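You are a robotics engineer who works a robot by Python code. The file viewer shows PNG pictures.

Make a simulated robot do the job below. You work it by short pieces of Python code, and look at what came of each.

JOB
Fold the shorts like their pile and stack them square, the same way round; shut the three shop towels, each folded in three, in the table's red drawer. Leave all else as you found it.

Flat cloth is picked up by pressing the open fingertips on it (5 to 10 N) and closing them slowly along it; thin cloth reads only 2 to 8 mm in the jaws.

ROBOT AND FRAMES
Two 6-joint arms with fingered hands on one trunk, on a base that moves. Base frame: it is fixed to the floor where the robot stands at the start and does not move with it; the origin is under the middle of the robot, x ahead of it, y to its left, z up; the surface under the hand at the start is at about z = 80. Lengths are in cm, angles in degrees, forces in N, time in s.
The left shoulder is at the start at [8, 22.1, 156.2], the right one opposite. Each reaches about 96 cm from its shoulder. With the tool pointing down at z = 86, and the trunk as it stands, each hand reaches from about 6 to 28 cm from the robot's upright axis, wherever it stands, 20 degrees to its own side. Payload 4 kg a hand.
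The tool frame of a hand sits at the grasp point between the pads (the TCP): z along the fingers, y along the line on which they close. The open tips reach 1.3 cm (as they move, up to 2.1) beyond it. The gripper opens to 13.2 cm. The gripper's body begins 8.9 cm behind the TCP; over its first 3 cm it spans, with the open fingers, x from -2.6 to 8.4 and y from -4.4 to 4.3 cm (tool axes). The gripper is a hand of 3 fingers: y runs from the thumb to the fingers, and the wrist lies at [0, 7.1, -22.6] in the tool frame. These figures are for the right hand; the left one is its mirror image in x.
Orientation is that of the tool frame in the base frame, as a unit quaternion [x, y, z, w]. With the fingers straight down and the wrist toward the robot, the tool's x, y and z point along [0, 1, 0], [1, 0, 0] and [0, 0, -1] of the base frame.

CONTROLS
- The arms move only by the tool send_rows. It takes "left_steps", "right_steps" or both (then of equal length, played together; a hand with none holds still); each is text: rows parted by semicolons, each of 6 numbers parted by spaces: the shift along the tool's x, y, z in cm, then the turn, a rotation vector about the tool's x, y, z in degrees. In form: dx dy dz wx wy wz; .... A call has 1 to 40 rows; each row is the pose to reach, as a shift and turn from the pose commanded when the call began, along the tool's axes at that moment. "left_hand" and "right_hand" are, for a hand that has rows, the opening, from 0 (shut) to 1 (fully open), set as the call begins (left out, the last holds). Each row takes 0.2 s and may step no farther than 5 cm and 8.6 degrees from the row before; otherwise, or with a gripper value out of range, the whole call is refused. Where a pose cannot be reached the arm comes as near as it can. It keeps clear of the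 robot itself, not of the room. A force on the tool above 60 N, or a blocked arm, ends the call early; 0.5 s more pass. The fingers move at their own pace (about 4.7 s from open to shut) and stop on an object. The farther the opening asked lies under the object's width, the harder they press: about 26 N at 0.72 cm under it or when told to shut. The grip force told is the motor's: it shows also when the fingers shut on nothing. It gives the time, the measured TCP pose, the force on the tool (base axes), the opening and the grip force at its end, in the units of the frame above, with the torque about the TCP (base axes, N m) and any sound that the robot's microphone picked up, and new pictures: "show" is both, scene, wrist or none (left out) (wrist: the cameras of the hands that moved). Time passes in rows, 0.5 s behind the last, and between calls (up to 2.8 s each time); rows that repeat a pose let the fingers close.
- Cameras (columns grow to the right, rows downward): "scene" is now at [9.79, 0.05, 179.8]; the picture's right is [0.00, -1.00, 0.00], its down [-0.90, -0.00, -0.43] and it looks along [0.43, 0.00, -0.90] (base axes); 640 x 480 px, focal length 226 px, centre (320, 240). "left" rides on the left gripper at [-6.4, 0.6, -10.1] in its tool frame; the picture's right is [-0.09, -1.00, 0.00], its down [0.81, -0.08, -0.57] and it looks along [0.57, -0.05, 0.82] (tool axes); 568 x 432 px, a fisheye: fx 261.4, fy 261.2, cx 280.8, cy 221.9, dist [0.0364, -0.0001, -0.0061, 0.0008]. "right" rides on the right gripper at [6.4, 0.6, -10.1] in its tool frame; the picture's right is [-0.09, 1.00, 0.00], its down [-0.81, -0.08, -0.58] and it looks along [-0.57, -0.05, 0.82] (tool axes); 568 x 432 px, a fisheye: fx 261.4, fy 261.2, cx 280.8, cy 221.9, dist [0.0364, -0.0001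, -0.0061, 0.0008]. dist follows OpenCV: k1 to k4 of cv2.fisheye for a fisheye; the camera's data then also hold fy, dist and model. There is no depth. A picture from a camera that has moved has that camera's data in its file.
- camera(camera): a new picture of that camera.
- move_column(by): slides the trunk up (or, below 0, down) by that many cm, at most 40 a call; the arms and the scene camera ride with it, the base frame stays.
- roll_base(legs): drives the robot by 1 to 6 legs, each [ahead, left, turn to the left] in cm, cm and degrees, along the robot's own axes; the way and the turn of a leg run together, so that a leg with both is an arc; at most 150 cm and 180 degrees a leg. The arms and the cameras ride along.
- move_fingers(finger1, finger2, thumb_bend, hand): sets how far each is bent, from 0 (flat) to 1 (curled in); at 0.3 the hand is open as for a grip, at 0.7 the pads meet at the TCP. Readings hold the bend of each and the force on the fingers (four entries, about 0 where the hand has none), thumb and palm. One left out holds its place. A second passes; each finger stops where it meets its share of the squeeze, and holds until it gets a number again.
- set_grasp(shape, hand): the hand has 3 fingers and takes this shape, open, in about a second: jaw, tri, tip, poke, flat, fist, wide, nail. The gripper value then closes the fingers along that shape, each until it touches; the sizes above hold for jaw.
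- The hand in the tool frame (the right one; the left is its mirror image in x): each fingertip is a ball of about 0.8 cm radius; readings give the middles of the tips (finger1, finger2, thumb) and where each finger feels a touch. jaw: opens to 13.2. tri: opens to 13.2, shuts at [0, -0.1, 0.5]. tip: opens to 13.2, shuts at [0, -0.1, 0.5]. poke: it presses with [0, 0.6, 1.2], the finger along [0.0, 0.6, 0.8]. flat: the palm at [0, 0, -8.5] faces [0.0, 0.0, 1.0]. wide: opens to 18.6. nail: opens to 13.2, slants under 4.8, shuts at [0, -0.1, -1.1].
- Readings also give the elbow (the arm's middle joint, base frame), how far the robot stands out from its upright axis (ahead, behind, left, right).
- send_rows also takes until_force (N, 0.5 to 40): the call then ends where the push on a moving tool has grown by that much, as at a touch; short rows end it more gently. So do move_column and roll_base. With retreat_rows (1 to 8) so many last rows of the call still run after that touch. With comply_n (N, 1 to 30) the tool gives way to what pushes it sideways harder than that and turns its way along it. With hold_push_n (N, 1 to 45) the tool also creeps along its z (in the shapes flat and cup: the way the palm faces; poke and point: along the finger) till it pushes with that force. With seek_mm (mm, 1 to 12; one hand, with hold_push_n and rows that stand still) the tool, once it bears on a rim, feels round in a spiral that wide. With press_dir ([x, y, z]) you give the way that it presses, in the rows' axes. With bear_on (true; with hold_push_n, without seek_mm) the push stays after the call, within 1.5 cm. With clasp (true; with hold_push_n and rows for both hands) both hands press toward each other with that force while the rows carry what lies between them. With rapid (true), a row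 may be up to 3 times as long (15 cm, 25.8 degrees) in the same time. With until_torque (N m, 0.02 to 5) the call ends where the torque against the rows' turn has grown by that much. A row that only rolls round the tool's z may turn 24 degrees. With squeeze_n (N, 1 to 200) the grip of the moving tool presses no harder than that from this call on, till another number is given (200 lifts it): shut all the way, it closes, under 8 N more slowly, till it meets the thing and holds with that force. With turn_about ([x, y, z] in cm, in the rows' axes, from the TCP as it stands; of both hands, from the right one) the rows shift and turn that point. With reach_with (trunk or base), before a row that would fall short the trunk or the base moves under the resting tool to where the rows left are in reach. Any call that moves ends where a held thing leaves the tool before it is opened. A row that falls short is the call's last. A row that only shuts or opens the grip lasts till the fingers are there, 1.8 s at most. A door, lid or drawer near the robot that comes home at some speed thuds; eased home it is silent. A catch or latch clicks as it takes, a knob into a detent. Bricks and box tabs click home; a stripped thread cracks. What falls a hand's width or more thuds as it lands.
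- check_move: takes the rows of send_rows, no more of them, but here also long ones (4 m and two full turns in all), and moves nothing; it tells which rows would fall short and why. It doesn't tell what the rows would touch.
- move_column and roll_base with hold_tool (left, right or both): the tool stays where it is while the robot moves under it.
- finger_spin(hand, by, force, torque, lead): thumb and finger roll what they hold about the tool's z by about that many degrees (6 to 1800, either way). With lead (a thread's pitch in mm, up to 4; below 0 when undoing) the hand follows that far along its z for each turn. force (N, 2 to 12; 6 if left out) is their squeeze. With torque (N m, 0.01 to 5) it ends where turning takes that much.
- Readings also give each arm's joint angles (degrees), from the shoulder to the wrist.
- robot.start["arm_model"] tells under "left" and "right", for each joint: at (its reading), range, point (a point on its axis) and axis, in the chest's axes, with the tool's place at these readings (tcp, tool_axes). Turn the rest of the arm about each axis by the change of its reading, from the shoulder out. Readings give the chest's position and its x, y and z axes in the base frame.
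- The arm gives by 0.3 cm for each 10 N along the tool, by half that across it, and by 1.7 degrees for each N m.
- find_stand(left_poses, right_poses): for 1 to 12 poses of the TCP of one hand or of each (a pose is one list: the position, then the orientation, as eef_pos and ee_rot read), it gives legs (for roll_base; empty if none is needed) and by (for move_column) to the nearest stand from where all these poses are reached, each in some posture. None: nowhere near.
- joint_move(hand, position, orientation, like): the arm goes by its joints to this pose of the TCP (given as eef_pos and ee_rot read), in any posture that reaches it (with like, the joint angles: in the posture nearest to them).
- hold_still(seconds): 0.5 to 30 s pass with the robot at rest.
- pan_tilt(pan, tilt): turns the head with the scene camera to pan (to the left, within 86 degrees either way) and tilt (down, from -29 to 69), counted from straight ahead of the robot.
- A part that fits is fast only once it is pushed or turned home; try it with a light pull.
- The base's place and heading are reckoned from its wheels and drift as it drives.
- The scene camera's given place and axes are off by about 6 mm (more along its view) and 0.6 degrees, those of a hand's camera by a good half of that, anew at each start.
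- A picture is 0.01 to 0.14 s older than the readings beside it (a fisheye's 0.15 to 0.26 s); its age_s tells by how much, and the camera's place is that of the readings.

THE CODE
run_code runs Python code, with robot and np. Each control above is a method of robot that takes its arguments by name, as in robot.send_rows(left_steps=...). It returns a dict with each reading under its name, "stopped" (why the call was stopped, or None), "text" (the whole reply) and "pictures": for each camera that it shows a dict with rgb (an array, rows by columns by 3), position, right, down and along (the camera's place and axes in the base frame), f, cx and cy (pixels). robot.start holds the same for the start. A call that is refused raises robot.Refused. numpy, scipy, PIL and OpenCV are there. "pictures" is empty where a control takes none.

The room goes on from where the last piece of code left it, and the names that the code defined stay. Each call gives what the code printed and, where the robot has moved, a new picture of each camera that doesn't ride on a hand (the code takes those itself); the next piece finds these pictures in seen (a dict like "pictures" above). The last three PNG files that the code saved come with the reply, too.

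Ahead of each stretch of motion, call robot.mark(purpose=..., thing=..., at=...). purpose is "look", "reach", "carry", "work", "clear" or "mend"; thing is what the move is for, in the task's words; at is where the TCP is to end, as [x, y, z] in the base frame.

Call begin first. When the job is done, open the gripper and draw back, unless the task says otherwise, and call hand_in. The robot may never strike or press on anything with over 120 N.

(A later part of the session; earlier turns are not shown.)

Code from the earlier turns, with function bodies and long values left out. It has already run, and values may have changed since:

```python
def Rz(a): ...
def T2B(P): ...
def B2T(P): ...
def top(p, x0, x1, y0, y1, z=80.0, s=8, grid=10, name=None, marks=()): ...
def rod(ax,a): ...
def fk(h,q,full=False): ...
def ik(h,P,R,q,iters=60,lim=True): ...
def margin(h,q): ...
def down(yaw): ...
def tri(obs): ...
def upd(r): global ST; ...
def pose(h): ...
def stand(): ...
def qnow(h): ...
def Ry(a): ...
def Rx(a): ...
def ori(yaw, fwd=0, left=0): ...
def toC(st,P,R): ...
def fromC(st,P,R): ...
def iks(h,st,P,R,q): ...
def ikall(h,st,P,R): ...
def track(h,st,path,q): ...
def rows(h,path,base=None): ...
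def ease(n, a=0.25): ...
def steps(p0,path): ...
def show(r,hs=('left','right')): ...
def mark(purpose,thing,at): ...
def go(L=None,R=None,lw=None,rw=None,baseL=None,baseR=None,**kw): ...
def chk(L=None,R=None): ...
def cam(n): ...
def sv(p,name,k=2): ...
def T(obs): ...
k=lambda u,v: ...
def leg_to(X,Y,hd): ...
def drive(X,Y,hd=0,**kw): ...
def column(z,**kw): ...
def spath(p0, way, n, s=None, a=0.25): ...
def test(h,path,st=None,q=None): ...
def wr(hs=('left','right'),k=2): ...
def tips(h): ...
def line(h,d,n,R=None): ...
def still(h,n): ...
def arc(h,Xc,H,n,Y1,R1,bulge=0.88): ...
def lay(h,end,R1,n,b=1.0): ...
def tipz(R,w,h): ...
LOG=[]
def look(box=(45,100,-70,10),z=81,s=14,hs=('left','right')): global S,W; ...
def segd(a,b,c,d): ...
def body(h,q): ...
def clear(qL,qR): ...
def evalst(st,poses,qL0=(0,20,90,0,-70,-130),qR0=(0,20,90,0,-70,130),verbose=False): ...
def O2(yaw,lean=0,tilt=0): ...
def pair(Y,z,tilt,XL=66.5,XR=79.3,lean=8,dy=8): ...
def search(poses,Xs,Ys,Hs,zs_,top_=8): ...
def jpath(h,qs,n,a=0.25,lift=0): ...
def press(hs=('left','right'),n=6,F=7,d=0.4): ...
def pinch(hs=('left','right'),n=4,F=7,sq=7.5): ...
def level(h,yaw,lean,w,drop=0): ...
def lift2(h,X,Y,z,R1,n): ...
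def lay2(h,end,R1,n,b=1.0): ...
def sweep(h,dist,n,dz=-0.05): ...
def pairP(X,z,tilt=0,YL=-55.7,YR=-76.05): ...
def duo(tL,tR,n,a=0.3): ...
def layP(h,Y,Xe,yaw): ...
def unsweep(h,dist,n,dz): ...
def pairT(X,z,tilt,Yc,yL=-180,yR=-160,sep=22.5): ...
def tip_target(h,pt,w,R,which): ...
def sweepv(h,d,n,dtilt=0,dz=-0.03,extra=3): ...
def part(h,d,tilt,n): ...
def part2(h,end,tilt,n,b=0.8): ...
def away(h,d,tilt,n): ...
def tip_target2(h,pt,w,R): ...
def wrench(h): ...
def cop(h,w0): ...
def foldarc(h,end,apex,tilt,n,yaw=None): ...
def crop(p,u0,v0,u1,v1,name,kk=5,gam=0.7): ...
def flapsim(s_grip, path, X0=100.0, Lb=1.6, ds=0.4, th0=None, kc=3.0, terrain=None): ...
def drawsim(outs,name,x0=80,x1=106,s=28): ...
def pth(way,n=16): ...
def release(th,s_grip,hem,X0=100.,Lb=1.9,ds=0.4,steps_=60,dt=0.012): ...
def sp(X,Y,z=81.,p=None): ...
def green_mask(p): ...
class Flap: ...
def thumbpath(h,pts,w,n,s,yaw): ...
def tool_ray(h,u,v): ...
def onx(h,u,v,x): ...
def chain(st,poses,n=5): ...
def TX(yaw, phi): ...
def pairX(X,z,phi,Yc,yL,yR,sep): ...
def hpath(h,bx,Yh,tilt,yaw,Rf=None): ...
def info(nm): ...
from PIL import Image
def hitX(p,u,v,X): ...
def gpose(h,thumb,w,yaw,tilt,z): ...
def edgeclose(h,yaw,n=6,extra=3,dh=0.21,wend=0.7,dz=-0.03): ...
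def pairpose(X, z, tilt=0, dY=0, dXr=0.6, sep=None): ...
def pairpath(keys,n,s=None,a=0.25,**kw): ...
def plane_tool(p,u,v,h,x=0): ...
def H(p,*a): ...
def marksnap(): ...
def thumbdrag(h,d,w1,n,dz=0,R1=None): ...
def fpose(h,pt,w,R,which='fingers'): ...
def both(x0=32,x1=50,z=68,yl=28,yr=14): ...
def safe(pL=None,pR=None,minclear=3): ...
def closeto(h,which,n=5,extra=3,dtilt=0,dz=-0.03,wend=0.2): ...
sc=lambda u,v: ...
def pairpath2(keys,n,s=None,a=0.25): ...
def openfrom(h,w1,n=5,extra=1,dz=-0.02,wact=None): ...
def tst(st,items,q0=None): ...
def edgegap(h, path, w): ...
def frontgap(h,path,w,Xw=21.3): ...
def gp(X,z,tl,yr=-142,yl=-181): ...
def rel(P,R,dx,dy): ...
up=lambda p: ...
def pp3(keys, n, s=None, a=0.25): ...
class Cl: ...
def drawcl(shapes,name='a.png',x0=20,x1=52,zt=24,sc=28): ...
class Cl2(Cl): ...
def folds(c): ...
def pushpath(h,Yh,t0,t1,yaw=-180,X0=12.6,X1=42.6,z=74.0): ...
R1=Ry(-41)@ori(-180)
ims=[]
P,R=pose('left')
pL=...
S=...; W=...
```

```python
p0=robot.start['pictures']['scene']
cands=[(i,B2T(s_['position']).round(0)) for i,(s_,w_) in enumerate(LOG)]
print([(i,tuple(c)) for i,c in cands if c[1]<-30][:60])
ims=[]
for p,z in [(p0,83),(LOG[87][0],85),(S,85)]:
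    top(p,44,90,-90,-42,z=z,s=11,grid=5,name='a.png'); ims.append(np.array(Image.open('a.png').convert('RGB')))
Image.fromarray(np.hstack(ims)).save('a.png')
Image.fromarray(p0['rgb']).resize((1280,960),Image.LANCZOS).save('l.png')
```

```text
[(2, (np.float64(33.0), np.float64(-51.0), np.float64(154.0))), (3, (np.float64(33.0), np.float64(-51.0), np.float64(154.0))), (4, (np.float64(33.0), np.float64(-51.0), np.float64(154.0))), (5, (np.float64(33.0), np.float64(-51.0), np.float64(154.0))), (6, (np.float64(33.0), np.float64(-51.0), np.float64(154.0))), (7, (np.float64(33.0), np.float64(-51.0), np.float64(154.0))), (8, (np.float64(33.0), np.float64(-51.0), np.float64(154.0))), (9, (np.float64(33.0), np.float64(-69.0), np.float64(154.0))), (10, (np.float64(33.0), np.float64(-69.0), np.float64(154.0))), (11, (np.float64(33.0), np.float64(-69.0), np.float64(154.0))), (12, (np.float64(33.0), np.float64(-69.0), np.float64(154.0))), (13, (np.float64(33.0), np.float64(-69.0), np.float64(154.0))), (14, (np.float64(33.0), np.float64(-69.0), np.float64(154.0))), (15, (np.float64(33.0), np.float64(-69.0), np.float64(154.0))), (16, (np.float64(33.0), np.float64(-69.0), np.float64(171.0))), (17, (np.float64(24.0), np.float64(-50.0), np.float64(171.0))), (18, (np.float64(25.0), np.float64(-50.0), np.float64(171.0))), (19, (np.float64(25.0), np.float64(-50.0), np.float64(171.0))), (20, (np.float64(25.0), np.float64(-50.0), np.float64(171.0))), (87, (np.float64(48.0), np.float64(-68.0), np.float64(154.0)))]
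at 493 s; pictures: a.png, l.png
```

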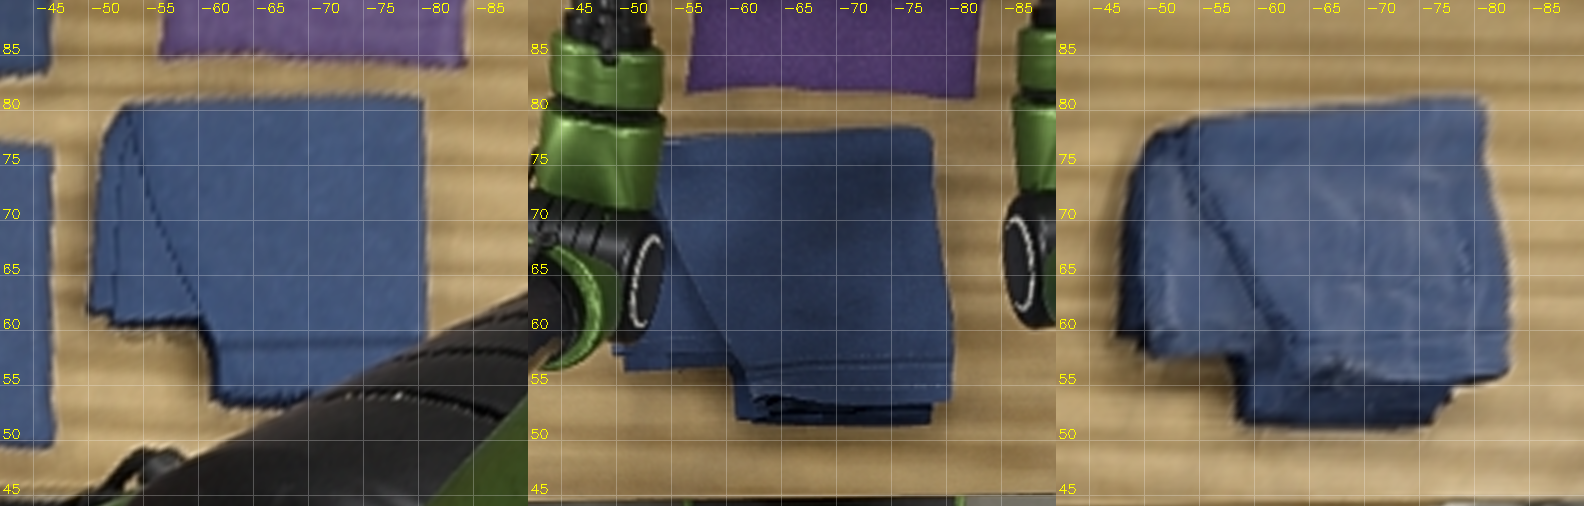

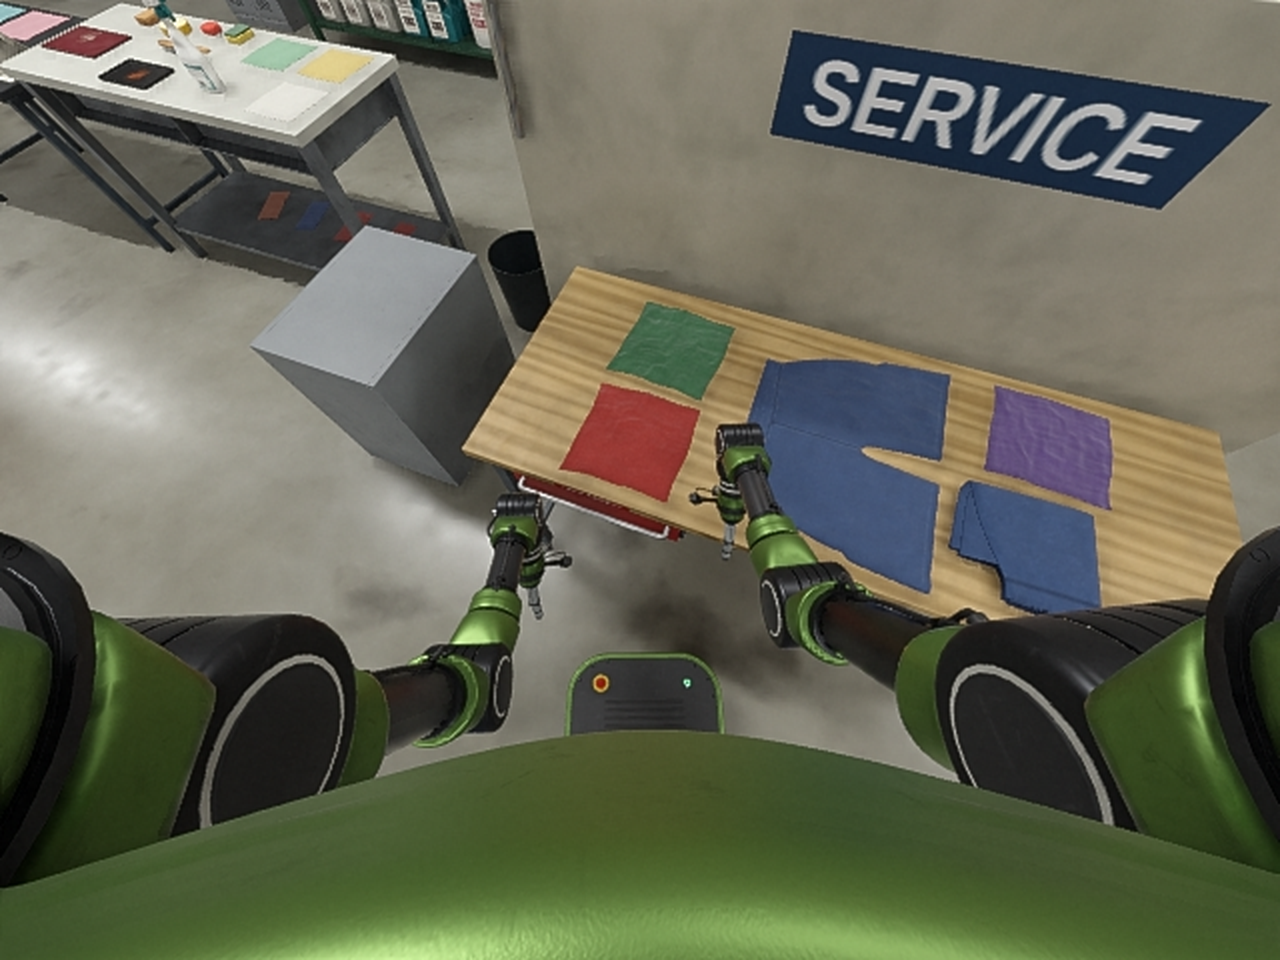

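Request:
hand_in()

```text
Handed in.
```

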